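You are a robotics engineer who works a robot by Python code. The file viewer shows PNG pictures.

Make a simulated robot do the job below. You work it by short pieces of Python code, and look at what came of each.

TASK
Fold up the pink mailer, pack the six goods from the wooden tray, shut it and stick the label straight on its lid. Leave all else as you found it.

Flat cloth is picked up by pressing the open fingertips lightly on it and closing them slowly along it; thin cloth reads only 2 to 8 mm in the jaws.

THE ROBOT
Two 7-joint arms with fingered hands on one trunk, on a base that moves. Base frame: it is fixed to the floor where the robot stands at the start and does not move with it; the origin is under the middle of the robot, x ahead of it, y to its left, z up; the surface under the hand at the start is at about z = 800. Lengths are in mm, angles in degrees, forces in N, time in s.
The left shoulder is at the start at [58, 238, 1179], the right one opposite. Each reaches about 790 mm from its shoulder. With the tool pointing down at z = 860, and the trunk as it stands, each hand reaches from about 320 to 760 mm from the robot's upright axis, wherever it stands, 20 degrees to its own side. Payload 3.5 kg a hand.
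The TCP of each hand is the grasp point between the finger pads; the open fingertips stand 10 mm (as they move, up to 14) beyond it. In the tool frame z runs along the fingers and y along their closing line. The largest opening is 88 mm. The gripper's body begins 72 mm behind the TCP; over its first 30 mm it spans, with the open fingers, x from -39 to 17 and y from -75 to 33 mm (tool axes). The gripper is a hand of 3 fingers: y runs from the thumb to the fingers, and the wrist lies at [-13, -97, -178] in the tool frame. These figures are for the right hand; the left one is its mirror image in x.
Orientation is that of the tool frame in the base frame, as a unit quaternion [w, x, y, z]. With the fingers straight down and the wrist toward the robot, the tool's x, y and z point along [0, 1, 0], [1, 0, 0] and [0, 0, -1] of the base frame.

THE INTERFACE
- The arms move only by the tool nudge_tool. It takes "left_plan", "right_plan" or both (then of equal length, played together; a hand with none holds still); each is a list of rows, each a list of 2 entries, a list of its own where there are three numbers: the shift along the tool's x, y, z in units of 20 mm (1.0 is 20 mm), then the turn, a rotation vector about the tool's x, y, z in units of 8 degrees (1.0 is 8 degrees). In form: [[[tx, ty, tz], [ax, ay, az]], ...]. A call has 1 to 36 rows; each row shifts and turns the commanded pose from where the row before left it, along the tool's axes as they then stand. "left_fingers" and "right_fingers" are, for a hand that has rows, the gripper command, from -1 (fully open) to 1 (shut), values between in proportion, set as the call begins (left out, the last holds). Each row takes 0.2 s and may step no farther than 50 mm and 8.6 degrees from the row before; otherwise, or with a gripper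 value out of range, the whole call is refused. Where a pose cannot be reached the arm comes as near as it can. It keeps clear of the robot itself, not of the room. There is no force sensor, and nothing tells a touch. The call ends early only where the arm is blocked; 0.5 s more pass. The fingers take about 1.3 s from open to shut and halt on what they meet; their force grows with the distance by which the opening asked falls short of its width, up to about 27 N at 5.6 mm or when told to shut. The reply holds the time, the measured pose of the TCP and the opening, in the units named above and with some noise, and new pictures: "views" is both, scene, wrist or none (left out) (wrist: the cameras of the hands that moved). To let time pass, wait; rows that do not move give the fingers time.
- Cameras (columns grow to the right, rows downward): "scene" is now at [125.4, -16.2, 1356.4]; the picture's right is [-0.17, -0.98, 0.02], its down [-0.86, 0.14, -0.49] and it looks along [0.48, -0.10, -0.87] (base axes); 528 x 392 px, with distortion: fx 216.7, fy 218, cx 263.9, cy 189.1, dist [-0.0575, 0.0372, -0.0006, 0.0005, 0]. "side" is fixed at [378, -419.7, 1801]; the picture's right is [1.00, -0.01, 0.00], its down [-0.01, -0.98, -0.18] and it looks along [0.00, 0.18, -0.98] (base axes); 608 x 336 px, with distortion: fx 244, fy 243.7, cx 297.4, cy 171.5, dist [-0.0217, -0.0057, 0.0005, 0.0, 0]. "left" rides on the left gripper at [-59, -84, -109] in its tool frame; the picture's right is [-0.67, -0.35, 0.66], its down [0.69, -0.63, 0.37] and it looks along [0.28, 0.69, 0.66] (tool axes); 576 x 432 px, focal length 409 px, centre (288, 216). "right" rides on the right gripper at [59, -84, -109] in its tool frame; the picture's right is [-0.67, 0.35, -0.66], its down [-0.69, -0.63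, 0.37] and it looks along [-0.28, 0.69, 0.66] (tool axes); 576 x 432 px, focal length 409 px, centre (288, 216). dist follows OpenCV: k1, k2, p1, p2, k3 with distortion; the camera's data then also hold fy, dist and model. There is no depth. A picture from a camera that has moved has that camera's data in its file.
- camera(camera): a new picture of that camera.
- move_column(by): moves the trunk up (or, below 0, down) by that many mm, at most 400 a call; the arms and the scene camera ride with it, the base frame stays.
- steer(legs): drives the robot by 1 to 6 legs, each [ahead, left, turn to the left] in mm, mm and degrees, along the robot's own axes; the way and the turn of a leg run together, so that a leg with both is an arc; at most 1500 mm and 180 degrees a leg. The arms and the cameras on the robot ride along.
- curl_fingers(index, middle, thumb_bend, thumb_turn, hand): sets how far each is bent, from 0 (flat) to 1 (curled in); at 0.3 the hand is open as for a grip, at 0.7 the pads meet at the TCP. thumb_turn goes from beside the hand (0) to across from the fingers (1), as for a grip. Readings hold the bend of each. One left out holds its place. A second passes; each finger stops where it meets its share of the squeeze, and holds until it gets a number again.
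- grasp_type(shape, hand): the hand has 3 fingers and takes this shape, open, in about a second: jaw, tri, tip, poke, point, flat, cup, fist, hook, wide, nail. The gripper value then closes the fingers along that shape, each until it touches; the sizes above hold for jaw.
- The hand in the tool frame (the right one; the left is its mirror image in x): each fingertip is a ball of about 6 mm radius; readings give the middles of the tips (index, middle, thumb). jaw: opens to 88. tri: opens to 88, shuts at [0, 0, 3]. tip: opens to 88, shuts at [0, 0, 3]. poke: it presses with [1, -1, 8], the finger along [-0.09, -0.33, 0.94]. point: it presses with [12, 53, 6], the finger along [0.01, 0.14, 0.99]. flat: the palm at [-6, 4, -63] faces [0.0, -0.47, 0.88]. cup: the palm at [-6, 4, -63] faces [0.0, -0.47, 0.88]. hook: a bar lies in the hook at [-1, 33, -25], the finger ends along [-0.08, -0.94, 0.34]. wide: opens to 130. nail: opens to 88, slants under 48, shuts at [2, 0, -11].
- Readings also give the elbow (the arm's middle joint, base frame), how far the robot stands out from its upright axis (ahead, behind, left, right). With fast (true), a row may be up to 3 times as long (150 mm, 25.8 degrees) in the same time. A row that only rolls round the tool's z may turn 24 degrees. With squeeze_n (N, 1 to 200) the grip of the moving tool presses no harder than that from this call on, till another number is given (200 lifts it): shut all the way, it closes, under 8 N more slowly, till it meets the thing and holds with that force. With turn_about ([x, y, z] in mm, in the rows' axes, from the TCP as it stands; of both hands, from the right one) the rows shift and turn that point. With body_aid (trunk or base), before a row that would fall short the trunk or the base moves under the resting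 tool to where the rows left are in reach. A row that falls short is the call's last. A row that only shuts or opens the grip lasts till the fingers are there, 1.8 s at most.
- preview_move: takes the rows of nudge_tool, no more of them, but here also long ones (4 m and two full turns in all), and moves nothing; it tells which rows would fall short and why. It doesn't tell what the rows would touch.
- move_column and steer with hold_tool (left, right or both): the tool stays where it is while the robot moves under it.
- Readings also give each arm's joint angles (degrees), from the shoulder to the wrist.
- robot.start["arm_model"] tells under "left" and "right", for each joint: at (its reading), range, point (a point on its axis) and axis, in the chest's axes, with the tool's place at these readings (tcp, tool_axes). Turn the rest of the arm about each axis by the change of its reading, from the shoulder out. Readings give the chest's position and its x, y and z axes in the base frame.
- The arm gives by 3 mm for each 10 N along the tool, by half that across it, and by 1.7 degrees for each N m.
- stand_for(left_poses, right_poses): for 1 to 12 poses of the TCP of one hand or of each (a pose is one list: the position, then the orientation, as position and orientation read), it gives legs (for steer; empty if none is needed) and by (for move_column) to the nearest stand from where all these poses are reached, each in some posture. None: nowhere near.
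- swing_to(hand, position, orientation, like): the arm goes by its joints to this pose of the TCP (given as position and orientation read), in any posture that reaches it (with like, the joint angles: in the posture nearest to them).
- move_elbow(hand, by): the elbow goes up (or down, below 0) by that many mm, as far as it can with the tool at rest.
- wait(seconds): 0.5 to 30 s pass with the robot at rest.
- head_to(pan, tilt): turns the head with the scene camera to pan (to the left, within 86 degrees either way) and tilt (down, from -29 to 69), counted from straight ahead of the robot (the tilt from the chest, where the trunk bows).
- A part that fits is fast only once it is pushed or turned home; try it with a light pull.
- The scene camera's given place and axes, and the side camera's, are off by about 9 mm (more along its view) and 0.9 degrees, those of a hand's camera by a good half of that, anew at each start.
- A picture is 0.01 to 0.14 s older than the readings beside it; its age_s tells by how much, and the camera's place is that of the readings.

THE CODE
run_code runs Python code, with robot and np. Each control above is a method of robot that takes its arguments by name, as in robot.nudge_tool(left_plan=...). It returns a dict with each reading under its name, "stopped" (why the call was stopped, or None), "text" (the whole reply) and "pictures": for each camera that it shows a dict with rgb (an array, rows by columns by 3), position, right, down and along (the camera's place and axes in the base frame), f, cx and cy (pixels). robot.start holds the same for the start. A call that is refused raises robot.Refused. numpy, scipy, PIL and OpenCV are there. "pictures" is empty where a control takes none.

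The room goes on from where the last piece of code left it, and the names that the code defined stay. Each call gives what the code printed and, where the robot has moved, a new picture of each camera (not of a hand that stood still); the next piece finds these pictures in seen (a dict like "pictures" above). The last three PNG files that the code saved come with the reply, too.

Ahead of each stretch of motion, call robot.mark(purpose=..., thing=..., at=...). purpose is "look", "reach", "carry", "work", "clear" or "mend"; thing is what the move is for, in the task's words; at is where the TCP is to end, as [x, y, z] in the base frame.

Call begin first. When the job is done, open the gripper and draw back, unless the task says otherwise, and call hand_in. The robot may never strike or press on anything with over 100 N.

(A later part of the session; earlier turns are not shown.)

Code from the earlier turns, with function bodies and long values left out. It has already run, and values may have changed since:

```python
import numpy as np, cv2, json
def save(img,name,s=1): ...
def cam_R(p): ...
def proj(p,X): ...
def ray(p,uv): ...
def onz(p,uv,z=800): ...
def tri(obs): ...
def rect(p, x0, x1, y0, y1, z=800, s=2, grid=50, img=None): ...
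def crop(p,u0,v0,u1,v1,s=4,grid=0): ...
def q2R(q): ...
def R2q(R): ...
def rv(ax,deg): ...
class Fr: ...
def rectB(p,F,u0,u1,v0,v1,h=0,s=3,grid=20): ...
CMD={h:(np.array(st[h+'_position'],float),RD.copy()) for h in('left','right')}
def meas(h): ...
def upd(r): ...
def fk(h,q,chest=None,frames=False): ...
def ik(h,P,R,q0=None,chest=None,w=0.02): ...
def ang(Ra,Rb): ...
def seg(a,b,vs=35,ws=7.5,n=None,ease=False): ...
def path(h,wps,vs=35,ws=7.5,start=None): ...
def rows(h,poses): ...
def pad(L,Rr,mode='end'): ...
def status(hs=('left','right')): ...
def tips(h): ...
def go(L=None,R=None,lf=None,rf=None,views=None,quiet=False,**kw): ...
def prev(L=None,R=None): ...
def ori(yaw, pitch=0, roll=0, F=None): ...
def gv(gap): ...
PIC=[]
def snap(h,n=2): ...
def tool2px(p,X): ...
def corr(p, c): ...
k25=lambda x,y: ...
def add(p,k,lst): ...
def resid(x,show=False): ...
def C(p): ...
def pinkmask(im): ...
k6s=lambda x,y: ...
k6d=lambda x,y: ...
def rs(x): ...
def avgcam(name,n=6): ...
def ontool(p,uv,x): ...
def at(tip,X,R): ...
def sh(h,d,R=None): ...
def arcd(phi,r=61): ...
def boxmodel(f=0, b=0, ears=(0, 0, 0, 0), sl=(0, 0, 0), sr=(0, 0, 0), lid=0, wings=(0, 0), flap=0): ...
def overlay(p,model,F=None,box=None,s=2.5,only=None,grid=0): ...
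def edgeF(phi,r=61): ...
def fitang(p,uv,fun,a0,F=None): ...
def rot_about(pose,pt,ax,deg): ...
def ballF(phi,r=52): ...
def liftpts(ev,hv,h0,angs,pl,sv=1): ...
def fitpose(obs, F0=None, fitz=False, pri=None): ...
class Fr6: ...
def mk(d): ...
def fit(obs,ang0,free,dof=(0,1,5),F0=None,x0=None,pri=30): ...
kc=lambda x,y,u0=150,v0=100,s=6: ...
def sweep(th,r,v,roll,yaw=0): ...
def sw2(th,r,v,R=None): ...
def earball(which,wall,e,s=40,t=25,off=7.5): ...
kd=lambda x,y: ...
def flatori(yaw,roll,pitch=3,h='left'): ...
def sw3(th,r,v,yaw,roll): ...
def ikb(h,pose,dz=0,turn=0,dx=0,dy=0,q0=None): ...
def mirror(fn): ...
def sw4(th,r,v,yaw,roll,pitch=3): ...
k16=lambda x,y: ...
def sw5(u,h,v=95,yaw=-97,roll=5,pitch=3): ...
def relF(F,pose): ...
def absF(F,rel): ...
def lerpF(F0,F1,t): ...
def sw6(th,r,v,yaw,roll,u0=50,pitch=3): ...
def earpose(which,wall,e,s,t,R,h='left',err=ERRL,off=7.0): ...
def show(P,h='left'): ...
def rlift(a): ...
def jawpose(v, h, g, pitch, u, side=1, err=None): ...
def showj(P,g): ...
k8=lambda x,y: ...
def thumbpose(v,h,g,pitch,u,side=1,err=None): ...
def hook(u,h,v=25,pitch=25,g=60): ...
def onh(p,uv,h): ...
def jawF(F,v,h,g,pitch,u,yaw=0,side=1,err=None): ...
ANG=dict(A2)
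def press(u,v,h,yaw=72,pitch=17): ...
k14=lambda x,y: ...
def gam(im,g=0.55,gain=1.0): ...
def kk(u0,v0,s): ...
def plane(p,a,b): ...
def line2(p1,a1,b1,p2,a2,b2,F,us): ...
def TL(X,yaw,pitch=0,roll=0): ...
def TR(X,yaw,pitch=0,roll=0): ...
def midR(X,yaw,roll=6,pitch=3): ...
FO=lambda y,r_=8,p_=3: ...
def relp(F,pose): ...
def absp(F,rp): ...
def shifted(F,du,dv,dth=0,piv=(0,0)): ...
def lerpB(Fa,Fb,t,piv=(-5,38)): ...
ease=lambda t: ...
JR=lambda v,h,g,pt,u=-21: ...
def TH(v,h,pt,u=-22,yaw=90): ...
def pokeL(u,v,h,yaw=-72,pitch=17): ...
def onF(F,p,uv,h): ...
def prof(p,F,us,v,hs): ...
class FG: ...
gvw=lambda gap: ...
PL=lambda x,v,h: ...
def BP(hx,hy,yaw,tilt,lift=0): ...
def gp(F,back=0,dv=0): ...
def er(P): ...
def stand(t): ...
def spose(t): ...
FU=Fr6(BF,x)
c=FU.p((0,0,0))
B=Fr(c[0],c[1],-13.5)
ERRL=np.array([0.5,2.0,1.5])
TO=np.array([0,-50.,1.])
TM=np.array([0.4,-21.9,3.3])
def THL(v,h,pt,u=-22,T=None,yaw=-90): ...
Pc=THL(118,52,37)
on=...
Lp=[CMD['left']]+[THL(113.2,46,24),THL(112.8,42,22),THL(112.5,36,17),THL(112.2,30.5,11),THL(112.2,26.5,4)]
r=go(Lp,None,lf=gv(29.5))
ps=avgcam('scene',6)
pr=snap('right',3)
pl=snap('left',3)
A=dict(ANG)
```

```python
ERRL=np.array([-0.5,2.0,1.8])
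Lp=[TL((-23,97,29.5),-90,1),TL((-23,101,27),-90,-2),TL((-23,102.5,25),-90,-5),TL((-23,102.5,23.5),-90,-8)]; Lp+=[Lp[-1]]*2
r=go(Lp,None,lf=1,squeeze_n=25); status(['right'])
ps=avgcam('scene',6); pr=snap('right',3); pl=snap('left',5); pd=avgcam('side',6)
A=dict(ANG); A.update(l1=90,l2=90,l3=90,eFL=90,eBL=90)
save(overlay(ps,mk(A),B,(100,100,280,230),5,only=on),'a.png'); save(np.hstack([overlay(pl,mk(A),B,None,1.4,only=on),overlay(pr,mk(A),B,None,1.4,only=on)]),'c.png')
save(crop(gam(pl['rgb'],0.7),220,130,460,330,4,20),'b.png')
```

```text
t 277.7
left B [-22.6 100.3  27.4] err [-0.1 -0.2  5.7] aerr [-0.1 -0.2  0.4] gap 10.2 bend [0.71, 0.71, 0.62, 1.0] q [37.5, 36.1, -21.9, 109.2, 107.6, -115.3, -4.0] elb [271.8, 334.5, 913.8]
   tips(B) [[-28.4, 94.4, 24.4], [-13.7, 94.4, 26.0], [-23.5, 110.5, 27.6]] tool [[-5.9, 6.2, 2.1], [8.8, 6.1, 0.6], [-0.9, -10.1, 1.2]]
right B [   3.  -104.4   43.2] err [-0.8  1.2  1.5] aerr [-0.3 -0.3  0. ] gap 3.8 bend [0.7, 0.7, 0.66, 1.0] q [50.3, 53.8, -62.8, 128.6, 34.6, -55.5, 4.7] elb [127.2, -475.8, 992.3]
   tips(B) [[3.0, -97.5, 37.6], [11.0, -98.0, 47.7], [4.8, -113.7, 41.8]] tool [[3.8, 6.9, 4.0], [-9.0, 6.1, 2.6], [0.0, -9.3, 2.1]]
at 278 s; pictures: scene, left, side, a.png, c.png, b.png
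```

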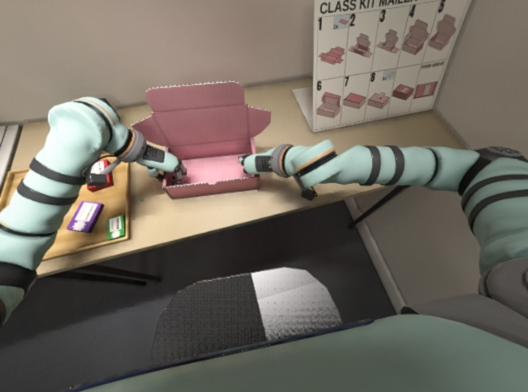

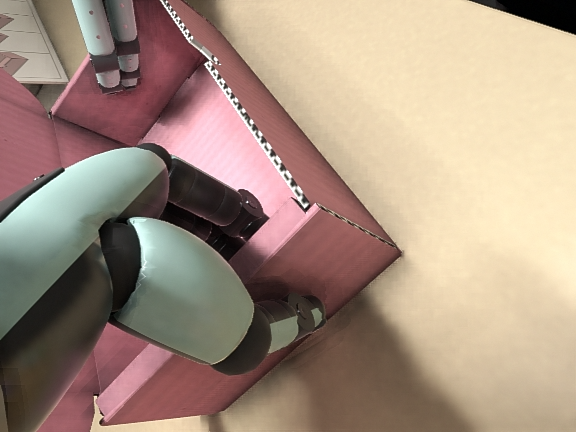

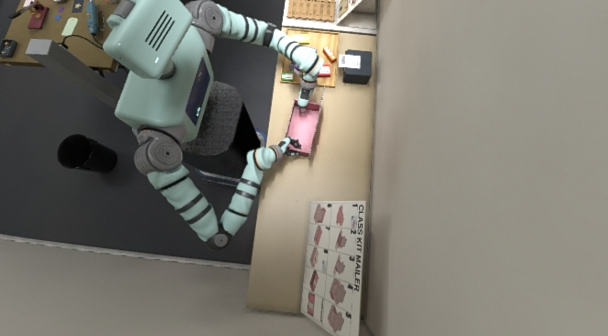

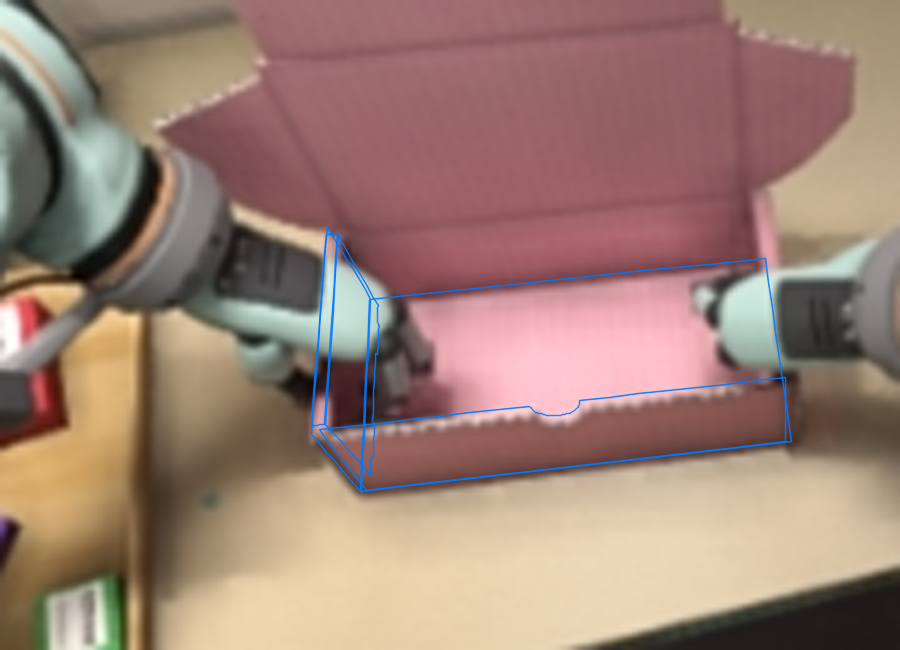

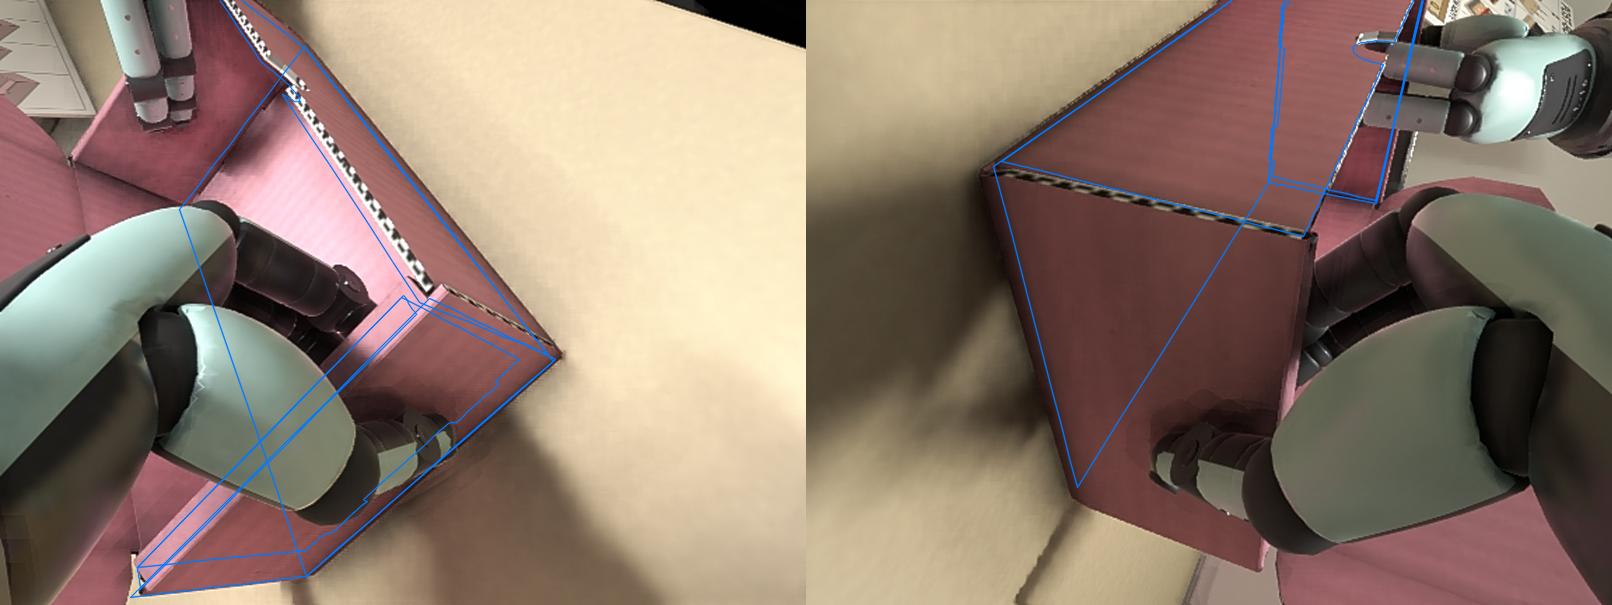

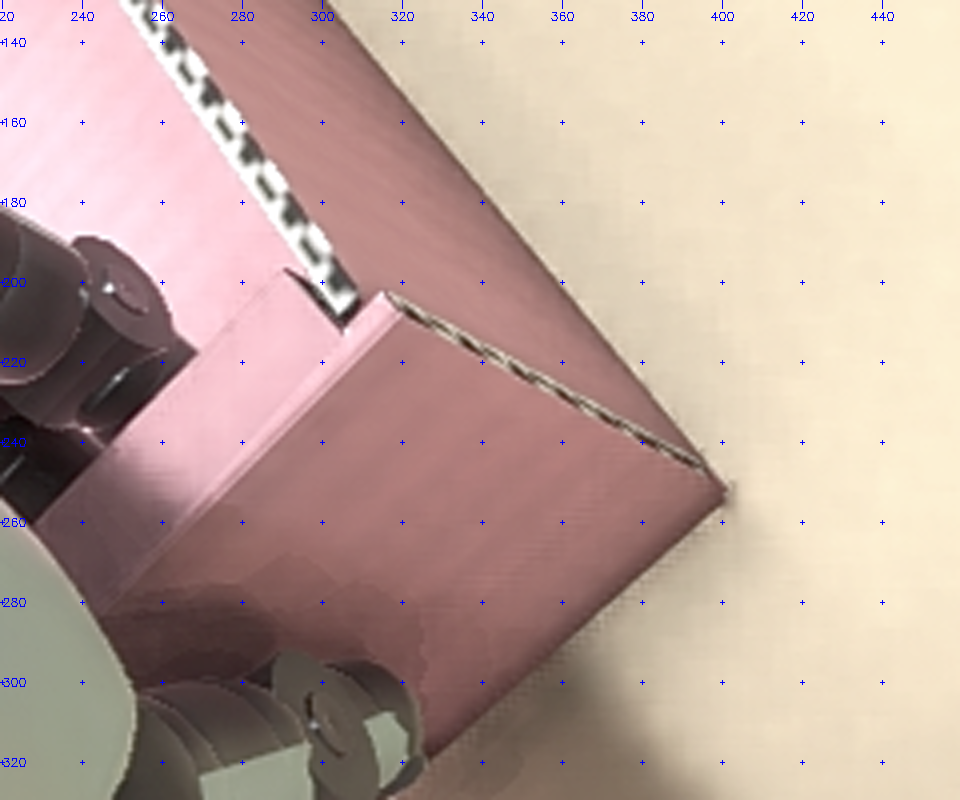

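```python
pl=snap('left',10)
zL=meas('left')[1][:,2]
cands=[]
for i,p in enumerate(PIC):
    P,Rm=p['tool']
    if abs(P[2]-826)<9 and abs(Rm[2,2]+0.99)<0.02 and abs(p['tips'][0][1]-p['tips'][2][1])<19: cands.append(i); print(i,p['hand'],P.round(0),p['tips'][[0,2],1])
```

```text
59 right [ 284. -117.  817.] [ 2.3 -7.6]
108 left [403. -23. 824.] [  7.1 -10.3]
110 left [402. -24. 825.] [ 8.1 -9.5]
112 left [402. -24. 824.] [ 8.1 -9.5]
114 left [402. -24. 824.] [ 8.1 -9.5]
116 left [402. -24. 824.] [ 8.1 -9.5]
118 left [402. -24. 824.] [ 8.1 -9.5]
120 left [403. -24. 825.] [ 8.3 -8.4]
122 left [403. -24. 825.] [ 8.3 -8.4]
136 left [402. -22. 822.] [ 6.7 -8.9]
163 right [ 270. -202.  824.] [ 6.9 -8.9]
165 right [ 370. -140.  825.] [ 6.2 -8.9]
167 right [ 370. -140.  825.] [ 6.2 -8.9]
169 right [ 370. -139.  825.] [ 5.7 -8.9]
171 right [ 370. -139.  825.] [ 5.7 -8.9]
212 left [415.  56. 827.] [  6.2 -10.1]
213 left [415.  56. 827.] [  6.2 -10.1]
at 278 s; pictures: none, as the robot has not moved
```

```python
ims=[]
for i in (122,136,213):
    ims.append(crop(gam(PIC[i]['rgb'],0.8),250,150,350,250,6,20))
save(np.hstack(ims),'a.png')
ims=[]
for i in (122,136,213):
    ims.append(crop(gam(PIC[i]['rgb'],0.7),60,332,160,432,6,20))
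save(np.hstack(ims),'b.png')
```

```text
at 278 s; pictures: a.png, b.png
```

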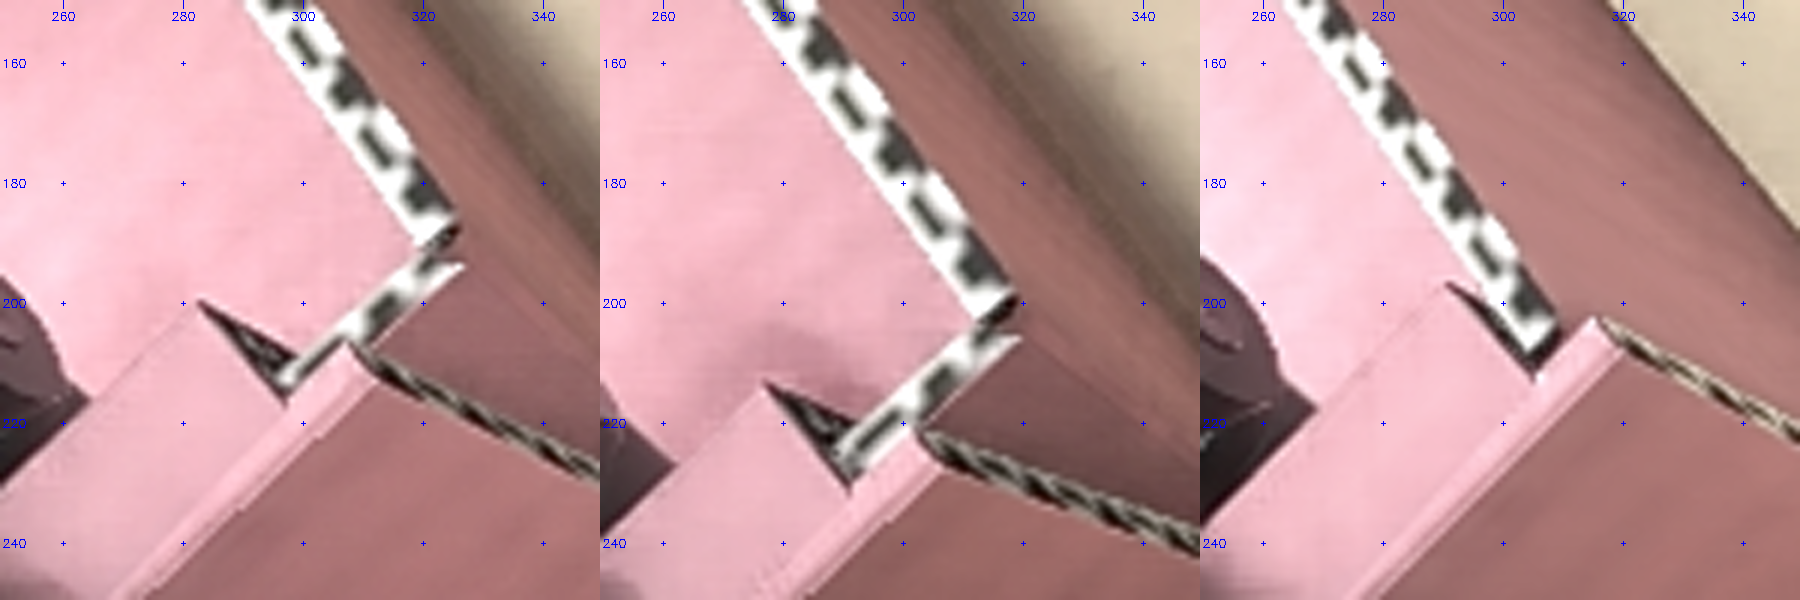

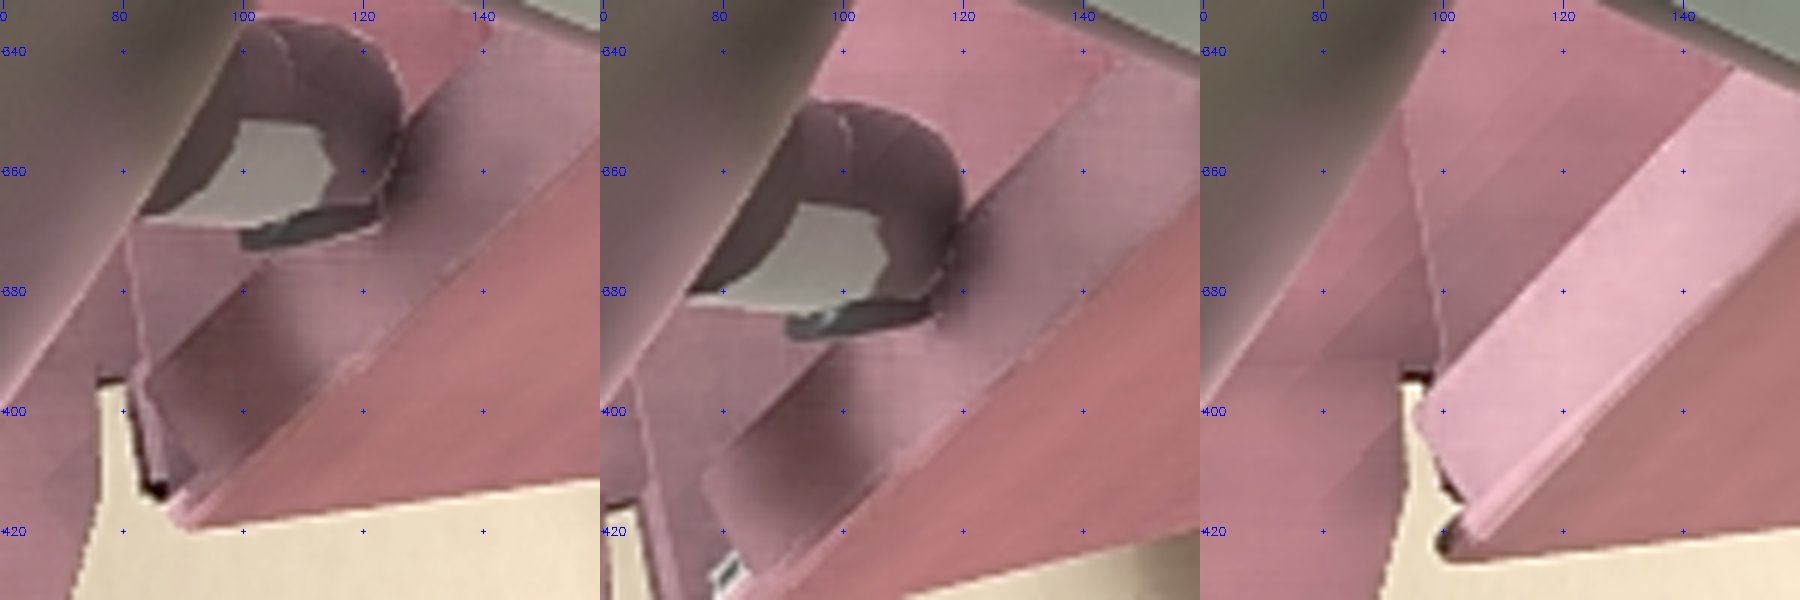

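```python
ERRR=np.array([0.5,1.0,1.3]); PKR=np.array([1.5,1.5,3.])
def PR(u,v,h,yaw=76,pitch=17,roll=-2): return at(PKR,np.array([u,v,h])-ERRR,ori(yaw,pitch,roll))
P0=CMD['right']; z=P0[1][:,2]
Rp=[P0]+path('right',[(P0[0]-22*z,P0[1],11),TR((-22,-101,82),88,3,-36)+(16,),TR((-12,-80,112),84,9,-22)+(18,)],ws=6)
Rq=path('right',[PR(12,-10,112,80,15,-8)+(32,),PR(26,70,98)+(32,),PR(30,98,84)+(16,)],start=Rp[-1],ws=6)
r=prev(None,Rp+Rq+[PR(30,101,66)])
if 'every row' in r['text']:
    robot.mark(purpose="clear",thing="pink mailer right wall",at=[float(x) for x in Rp[-1][0]])
    r=go(None,Rp,rf=gvw(32))
    robot.mark(purpose="reach",thing="top of the left side wall of the pink mailer",at=[float(x) for x in Rq[-1][0]])
    upd(robot.grasp_type(shape='poke',hand='right'))
    r=go(None,Rq); status(['left'])
    ps=avgcam('scene',6); pr=snap('right',8); pl=snap('left',5)
    save(overlay(ps,mk(A),B,(100,70,280,230),5,only=on),'a.png'); save(np.hstack([overlay(pl,mk(A),B,None,1.4,only=on),crop(gam(pr['rgb'],0.6),0,0,576,432,1.4)]),'c.png')
```

```text
every row is in reach
right fingertips at the last pose, as now bent (base frame): [[465.0, 51.0, 865.0], [477.0, 45.0, 865.0], [462.0, 35.0, 861.0]]
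t 281.6
right B [-14.3 -78.5 111.7] err [-1.8  2.5  1. ] aerr [-0.4 -0.2  0.4] gap 32.0 bend [0.56, 0.56, 0.55, 1.0] q [64.4, 56.3, -58.6, 127.9, 70.9, -56.5, 11.1] elb [168.2, -474.3, 1049.5]
   tips(B) [[-17.0, -55.4, 110.4], [-3.3, -57.8, 116.1], [-13.3, -101.6, 107.4]] tool [[5.0, 22.6, 2.8], [-10.0, 21.5, 2.6], [-1.3, -23.4, 1.7]]
t 285.3
right B [27.8 98.1 83. ] err [-2.5  3.7 -2.2] aerr [-0.4 -0.1  0.3] gap 0.1 bend [0.71, 0.93, 1.0, 1.0] q [72.5, 24.8, -62.5, 92.1, 75.2, -48.9, 15.0] elb [253.8, -336.6, 1012.8]
   tips(B) [[26.8, 100.5, 80.6], [30.6, 82.1, 121.1], [18.8, 88.1, 115.8]] tool [[1.7, 1.3, 2.8], [-7.9, -3.4, -40.5], [5.2, -1.9, -35.0]]
left B [-22.4 103.3  25.8] err [0.1 2.8 4.1] aerr [-0.1 -0.1  0.3] gap 10.0 bend [0.71, 0.71, 0.62, 1.0] q [37.5, 36.1, -22.1, 109.3, 107.6, -115.4, -4.1] elb [272.6, 334.6, 910.4]
   tips(B) [[-26.0, 98.9, 23.0], [-12.2, 97.5, 24.6], [-21.8, 114.6, 26.6]] tool [[-3.7, 4.7, 2.2], [10.1, 6.0, 0.4], [0.6, -11.3, 0.8]]
at 285 s; pictures: scene, right, side, a.png, c.png
```

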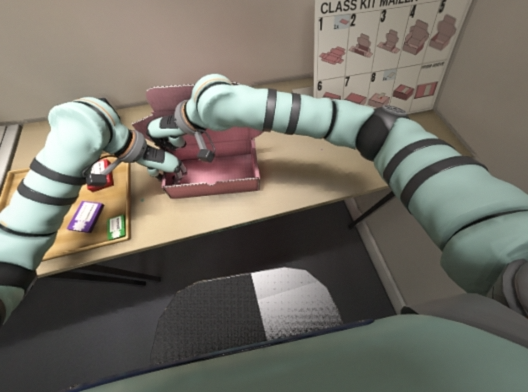

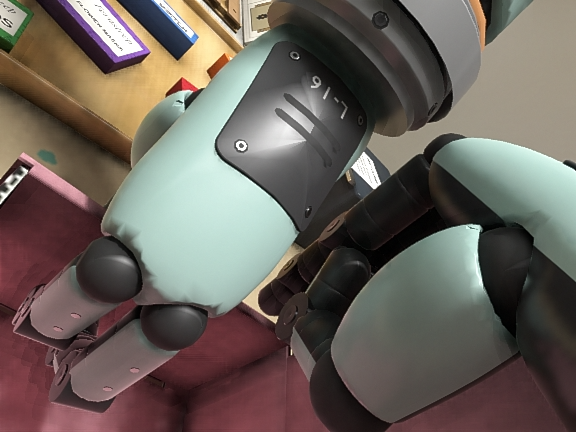

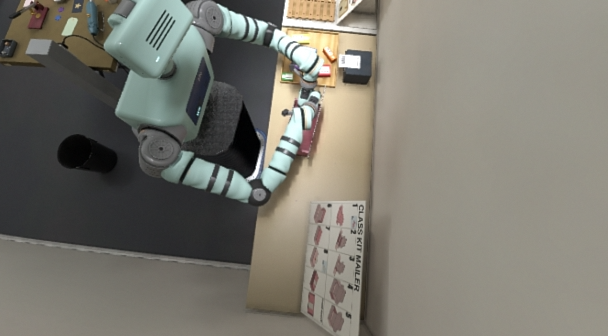

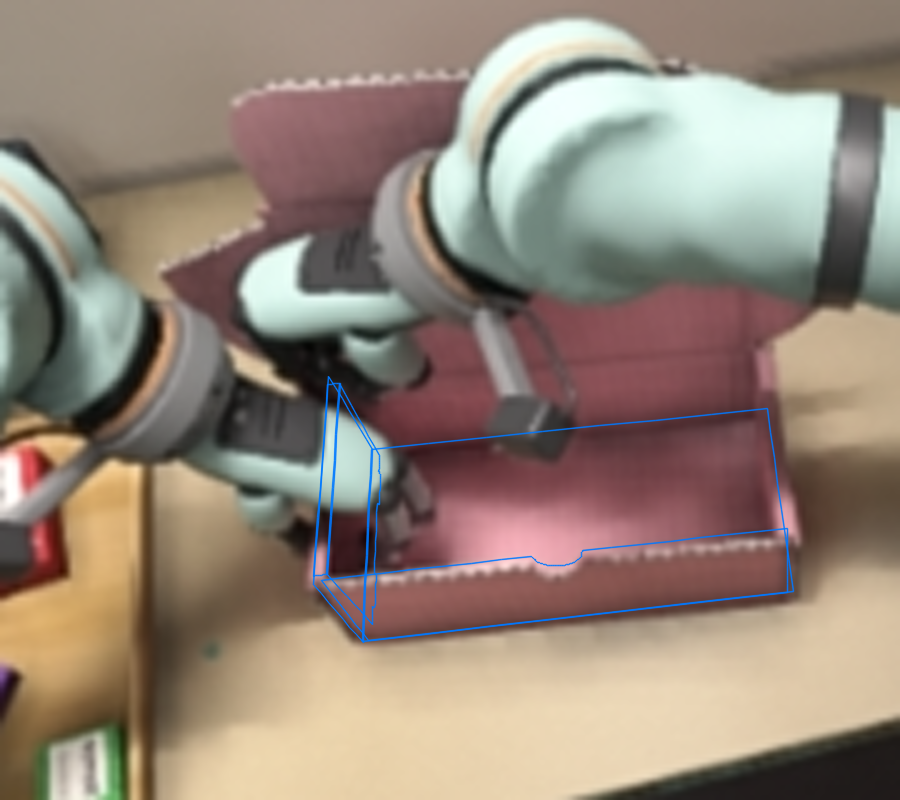

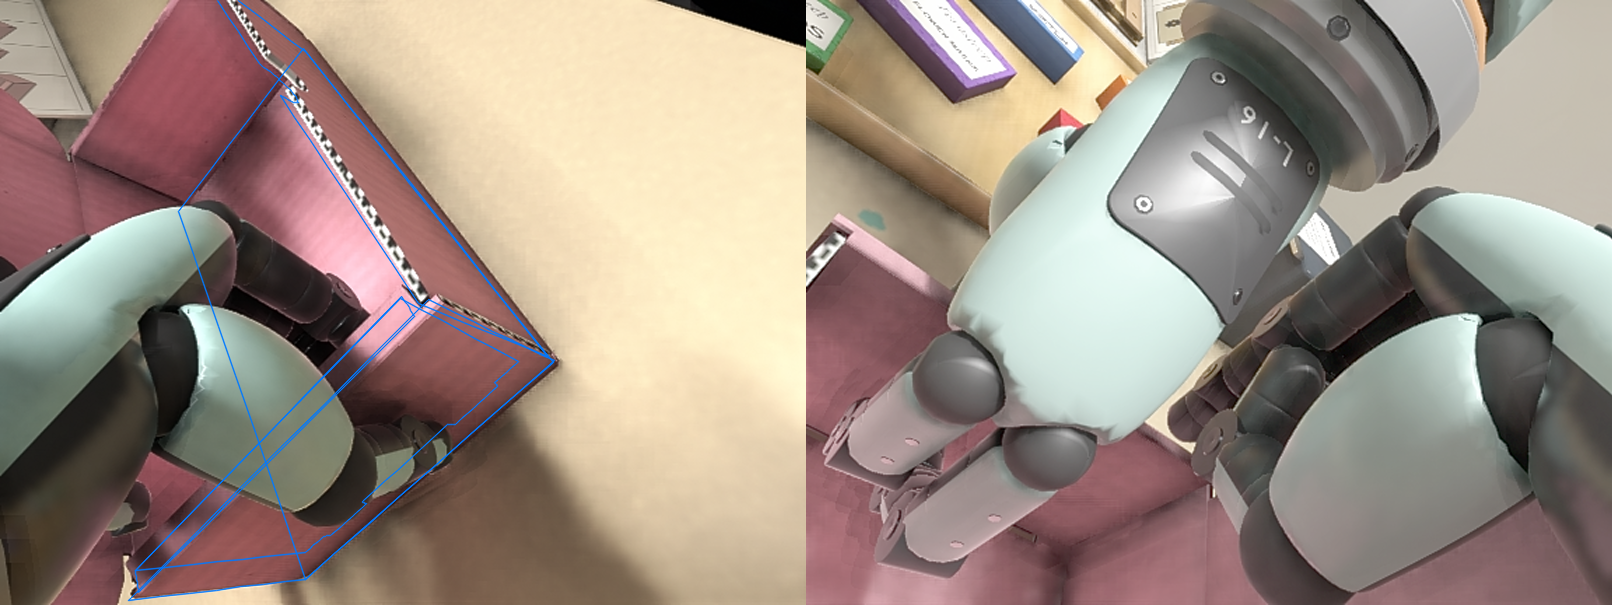

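```python
pr_before=pr
save(crop(gam(pr['rgb'],0.45),110,280,320,432,5,20),'a.png')
save(np.hstack([crop(gam(pl['rgb'],0.8),250,170,350,270,5,20),crop(gam(pl['rgb'],0.7),60,332,160,432,5,20),crop(gam(pr['rgb'],0.6),0,130,100,230,5,20)]),'b.png')
```

```text
at 285 s; pictures: a.png, b.png
```

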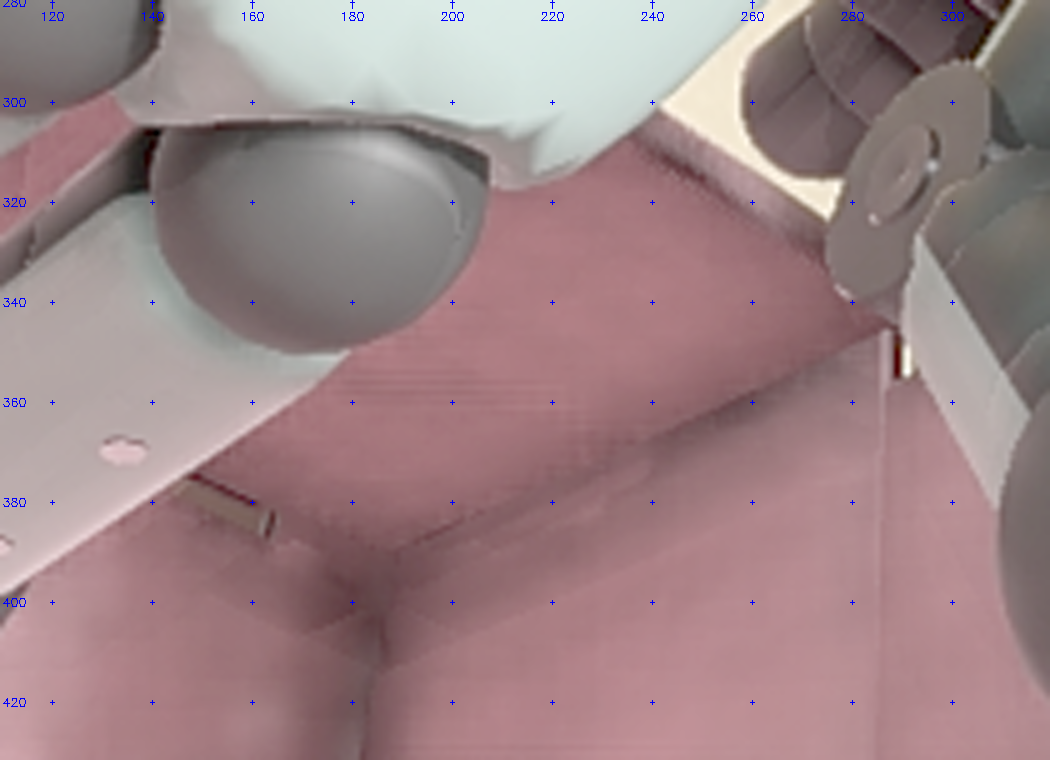

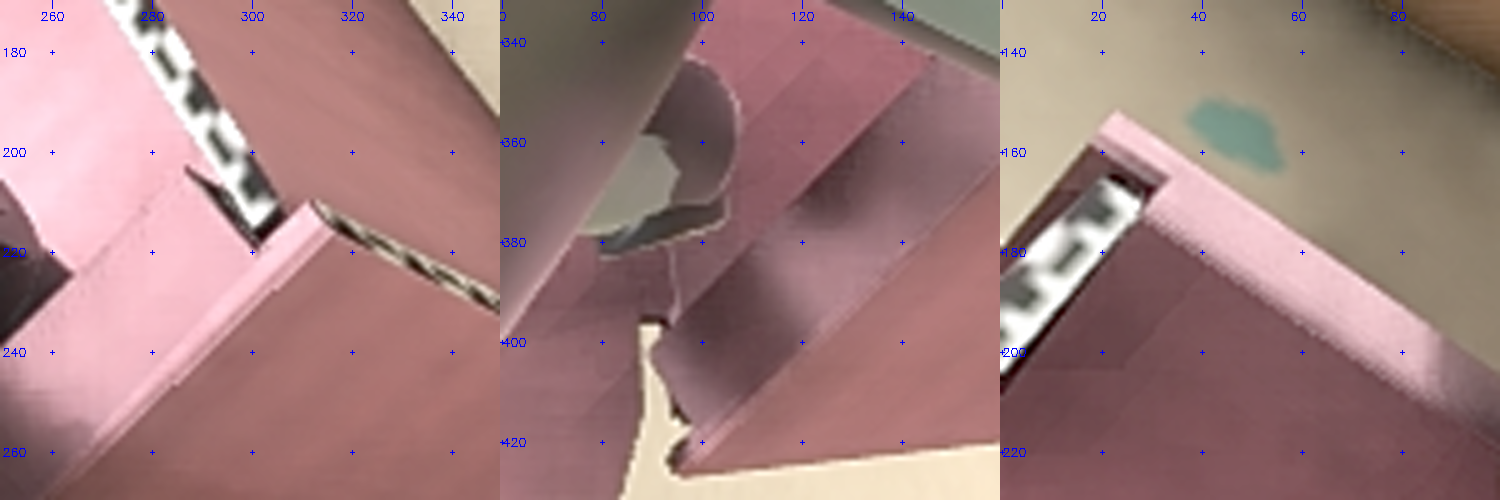

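```python
for nm,a,b in(('inner front',(286.8,203),(27,171.5)),('outer front',(311.5,209.5),(23,152)),('inner back',(89.5,402),(288,345))):
    X,res=tri([(C(pl),a),(C(pr),b)]); print(nm,B.inv(X).round(1),res)
tp=B.p(tips('right')[0]); print(proj(C(pl),tp),proj(C(pr),tp))
for uv in((244,302),(276,324),(232,306),(274,334)): print(uv,onh(pr,uv,64).round(1),onh(pr,uv,65.5).round(1))
```

```text
inner front [-55.5 101.7  66.2] [array([ 1. , -1.1]), array([1.8, 0.6])]
outer front [-59.5 108.4  64.6] [array([ 0.1, -0.1]), array([0.2, 0.1])]
inner back [ 50.9 100.   65.9] [array([ 1.2, -0.6]), array([ 1.1, -0.2])]
[[ 86.77836466 364.17876763]] [[275.93745353 299.66693167]]
(244, 302) [ 27.  107.9  64. ] [ 25.6 106.3  65.5]
(276, 324) [ 45.2 107.5  64. ] [ 43.6 106.   65.5]
(232, 306) [ 21.4 102.9  64. ] [ 20.1 101.4  65.5]
(274, 334) [ 44.2 102.4  64. ] [ 42.6 101.   65.5]
at 285 s; pictures: none, as the robot has not moved
```

```python
Rp=[PR(31,99.3,78.5),PR(31,99.5,74),PR(31,99.5,70.5),PR(31,99.5,67.5)]
robot.mark(purpose="work",thing="top of the left side wall of the pink mailer (press the tabs home)",at=[float(x) for x in Rp[-1][0]])
r=go(None,Rp); status(['left'])
pr=snap('right',8); pl=snap('left',5)
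save(np.hstack([crop(gam(pr_before['rgb'],0.45),110,300,260,432,5,20),crop(gam(pr['rgb'],0.45),110,300,260,432,5,20)]),'a.png')
save(np.hstack([crop(gam(pl['rgb'],0.8),250,170,350,270,5,20),crop(gam(pl['rgb'],0.7),60,332,160,432,5,20),crop(gam(pr['rgb'],0.6),0,110,100,210,5,20)]),'b.png')
```

```text
t 286.5
right B [28.2 99.4 73.3] err [-3.1  3.5  4.6] aerr [ 0.  -0.3  0.3] gap 0.1 bend [0.71, 0.93, 1.0, 1.0] q [71.4, 24.0, -62.8, 90.4, 74.6, -47.2, 12.9] elb [251.8, -332.9, 1005.0]
   tips(B) [[26.5, 101.0, 70.7], [30.9, 83.2, 111.3], [19.1, 89.2, 106.0]] tool [[2.2, 0.3, 2.7], [-7.9, -3.4, -40.5], [5.2, -1.9, -35.0]]
left B [-22.5 103.4  25.6] err [0.  2.9 3.9] aerr [-0.  -0.2  0.2] gap 10.0 bend [0.71, 0.71, 0.62, 1.0] q [37.5, 36.0, -22.0, 109.0, 107.5, -115.4, -4.3] elb [272.6, 334.6, 910.4]
   tips(B) [[-26.2, 99.0, 22.8], [-12.4, 97.5, 24.4], [-21.9, 114.7, 26.4]] tool [[-3.7, 4.7, 2.2], [10.1, 6.0, 0.4], [0.6, -11.3, 0.8]]
at 286 s; pictures: scene, right, side, a.png, b.png
```

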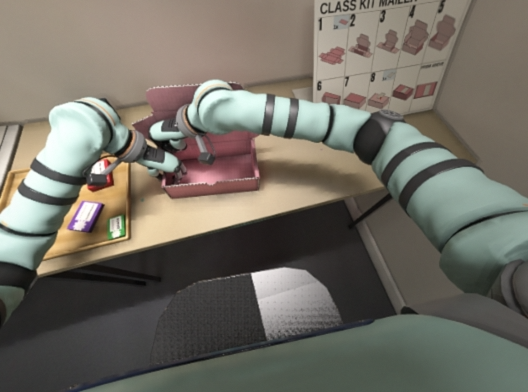

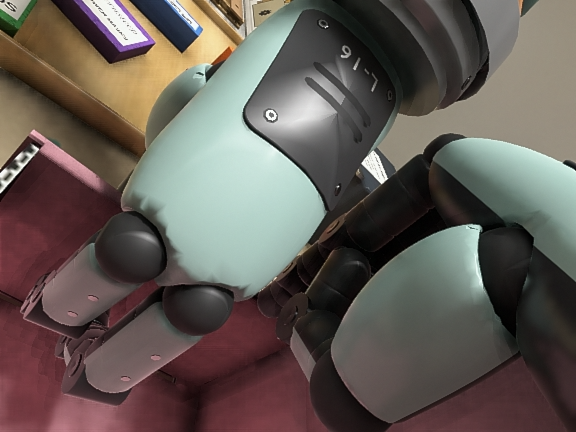

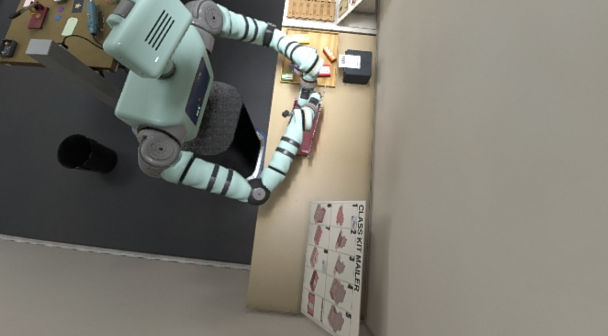

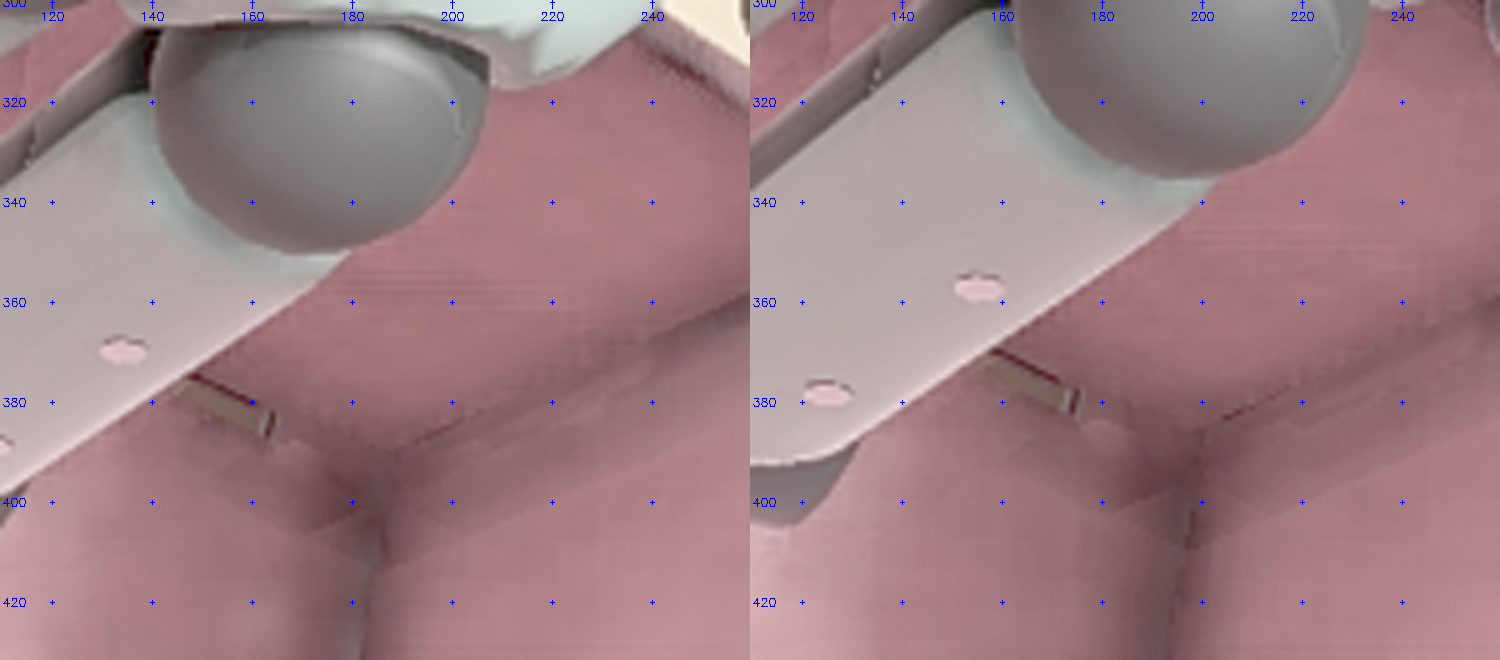

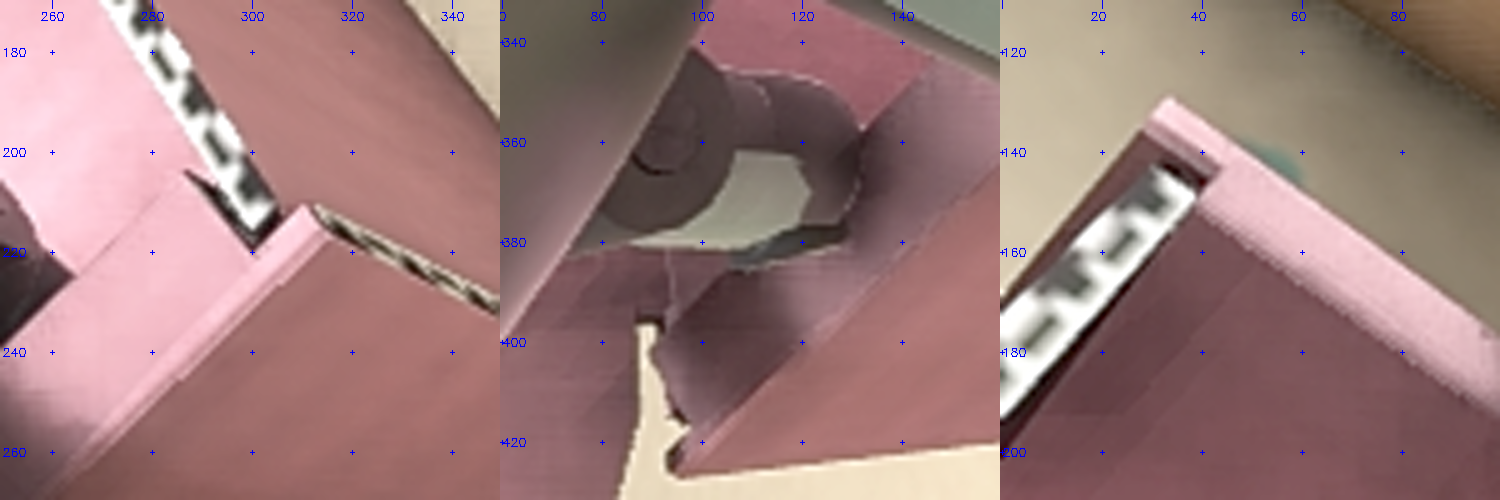

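```python
pr_b2=pr; pl_b2=pl
Lp=[TL((-23,103.5,24.5),-90,-8),TL((-23,104,25.5),-90,-8)]
r=go(Lp,None,lf=gv(22)); status(['right'])
pr=snap('right',8); pl=snap('left',5)
save(np.hstack([crop(gam(pr_b2['rgb'],0.45),110,300,260,432,5,20),crop(gam(pr['rgb'],0.45),110,300,260,432,5,20)]),'a.png')
save(np.hstack([crop(gam(pl['rgb'],0.8),250,170,350,270,5,20),crop(gam(pl['rgb'],0.7),60,332,160,432,5,20),crop(gam(pr['rgb'],0.6),0,110,100,210,5,20)]),'b.png')
save(crop(gam(pl['rgb'],0.55),40,0,240,170,5,20),'c.png')
```

```text
t 287.4
left B [-22.2 104.7  25.1] err [0.3 2.7 1.4] aerr [-0.  -0.1  0.4] gap 20.1 bend [0.67, 0.67, 0.6, 1.0] q [37.4, 36.1, -21.9, 109.0, 107.5, -115.3, -4.4] elb [272.6, 333.3, 915.8]
   tips(B) [[-25.8, 93.8, 21.1], [-12.7, 92.6, 23.2], [-21.0, 121.1, 26.5]] tool [[-3.7, 11.3, 2.4], [9.4, 12.3, 0.2], [1.3, -16.4, 0.9]]
right B [28.4 98.5 71.6] err [-3.   2.6  2.9] aerr [ 0.2 -0.2  0.3] gap 0.1 bend [0.71, 0.93, 1.0, 1.0] q [71.4, 24.0, -62.8, 90.5, 74.6, -47.2, 13.0] elb [251.4, -335.0, 1002.0]
   tips(B) [[26.6, 100.1, 69.0], [31.1, 82.2, 109.6], [19.7, 87.3, 103.6]] tool [[2.2, 0.3, 2.7], [-7.9, -3.4, -40.5], [4.6, -2.9, -34.6]]
at 287 s; pictures: scene, left, side, a.png, b.png, c.png
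```

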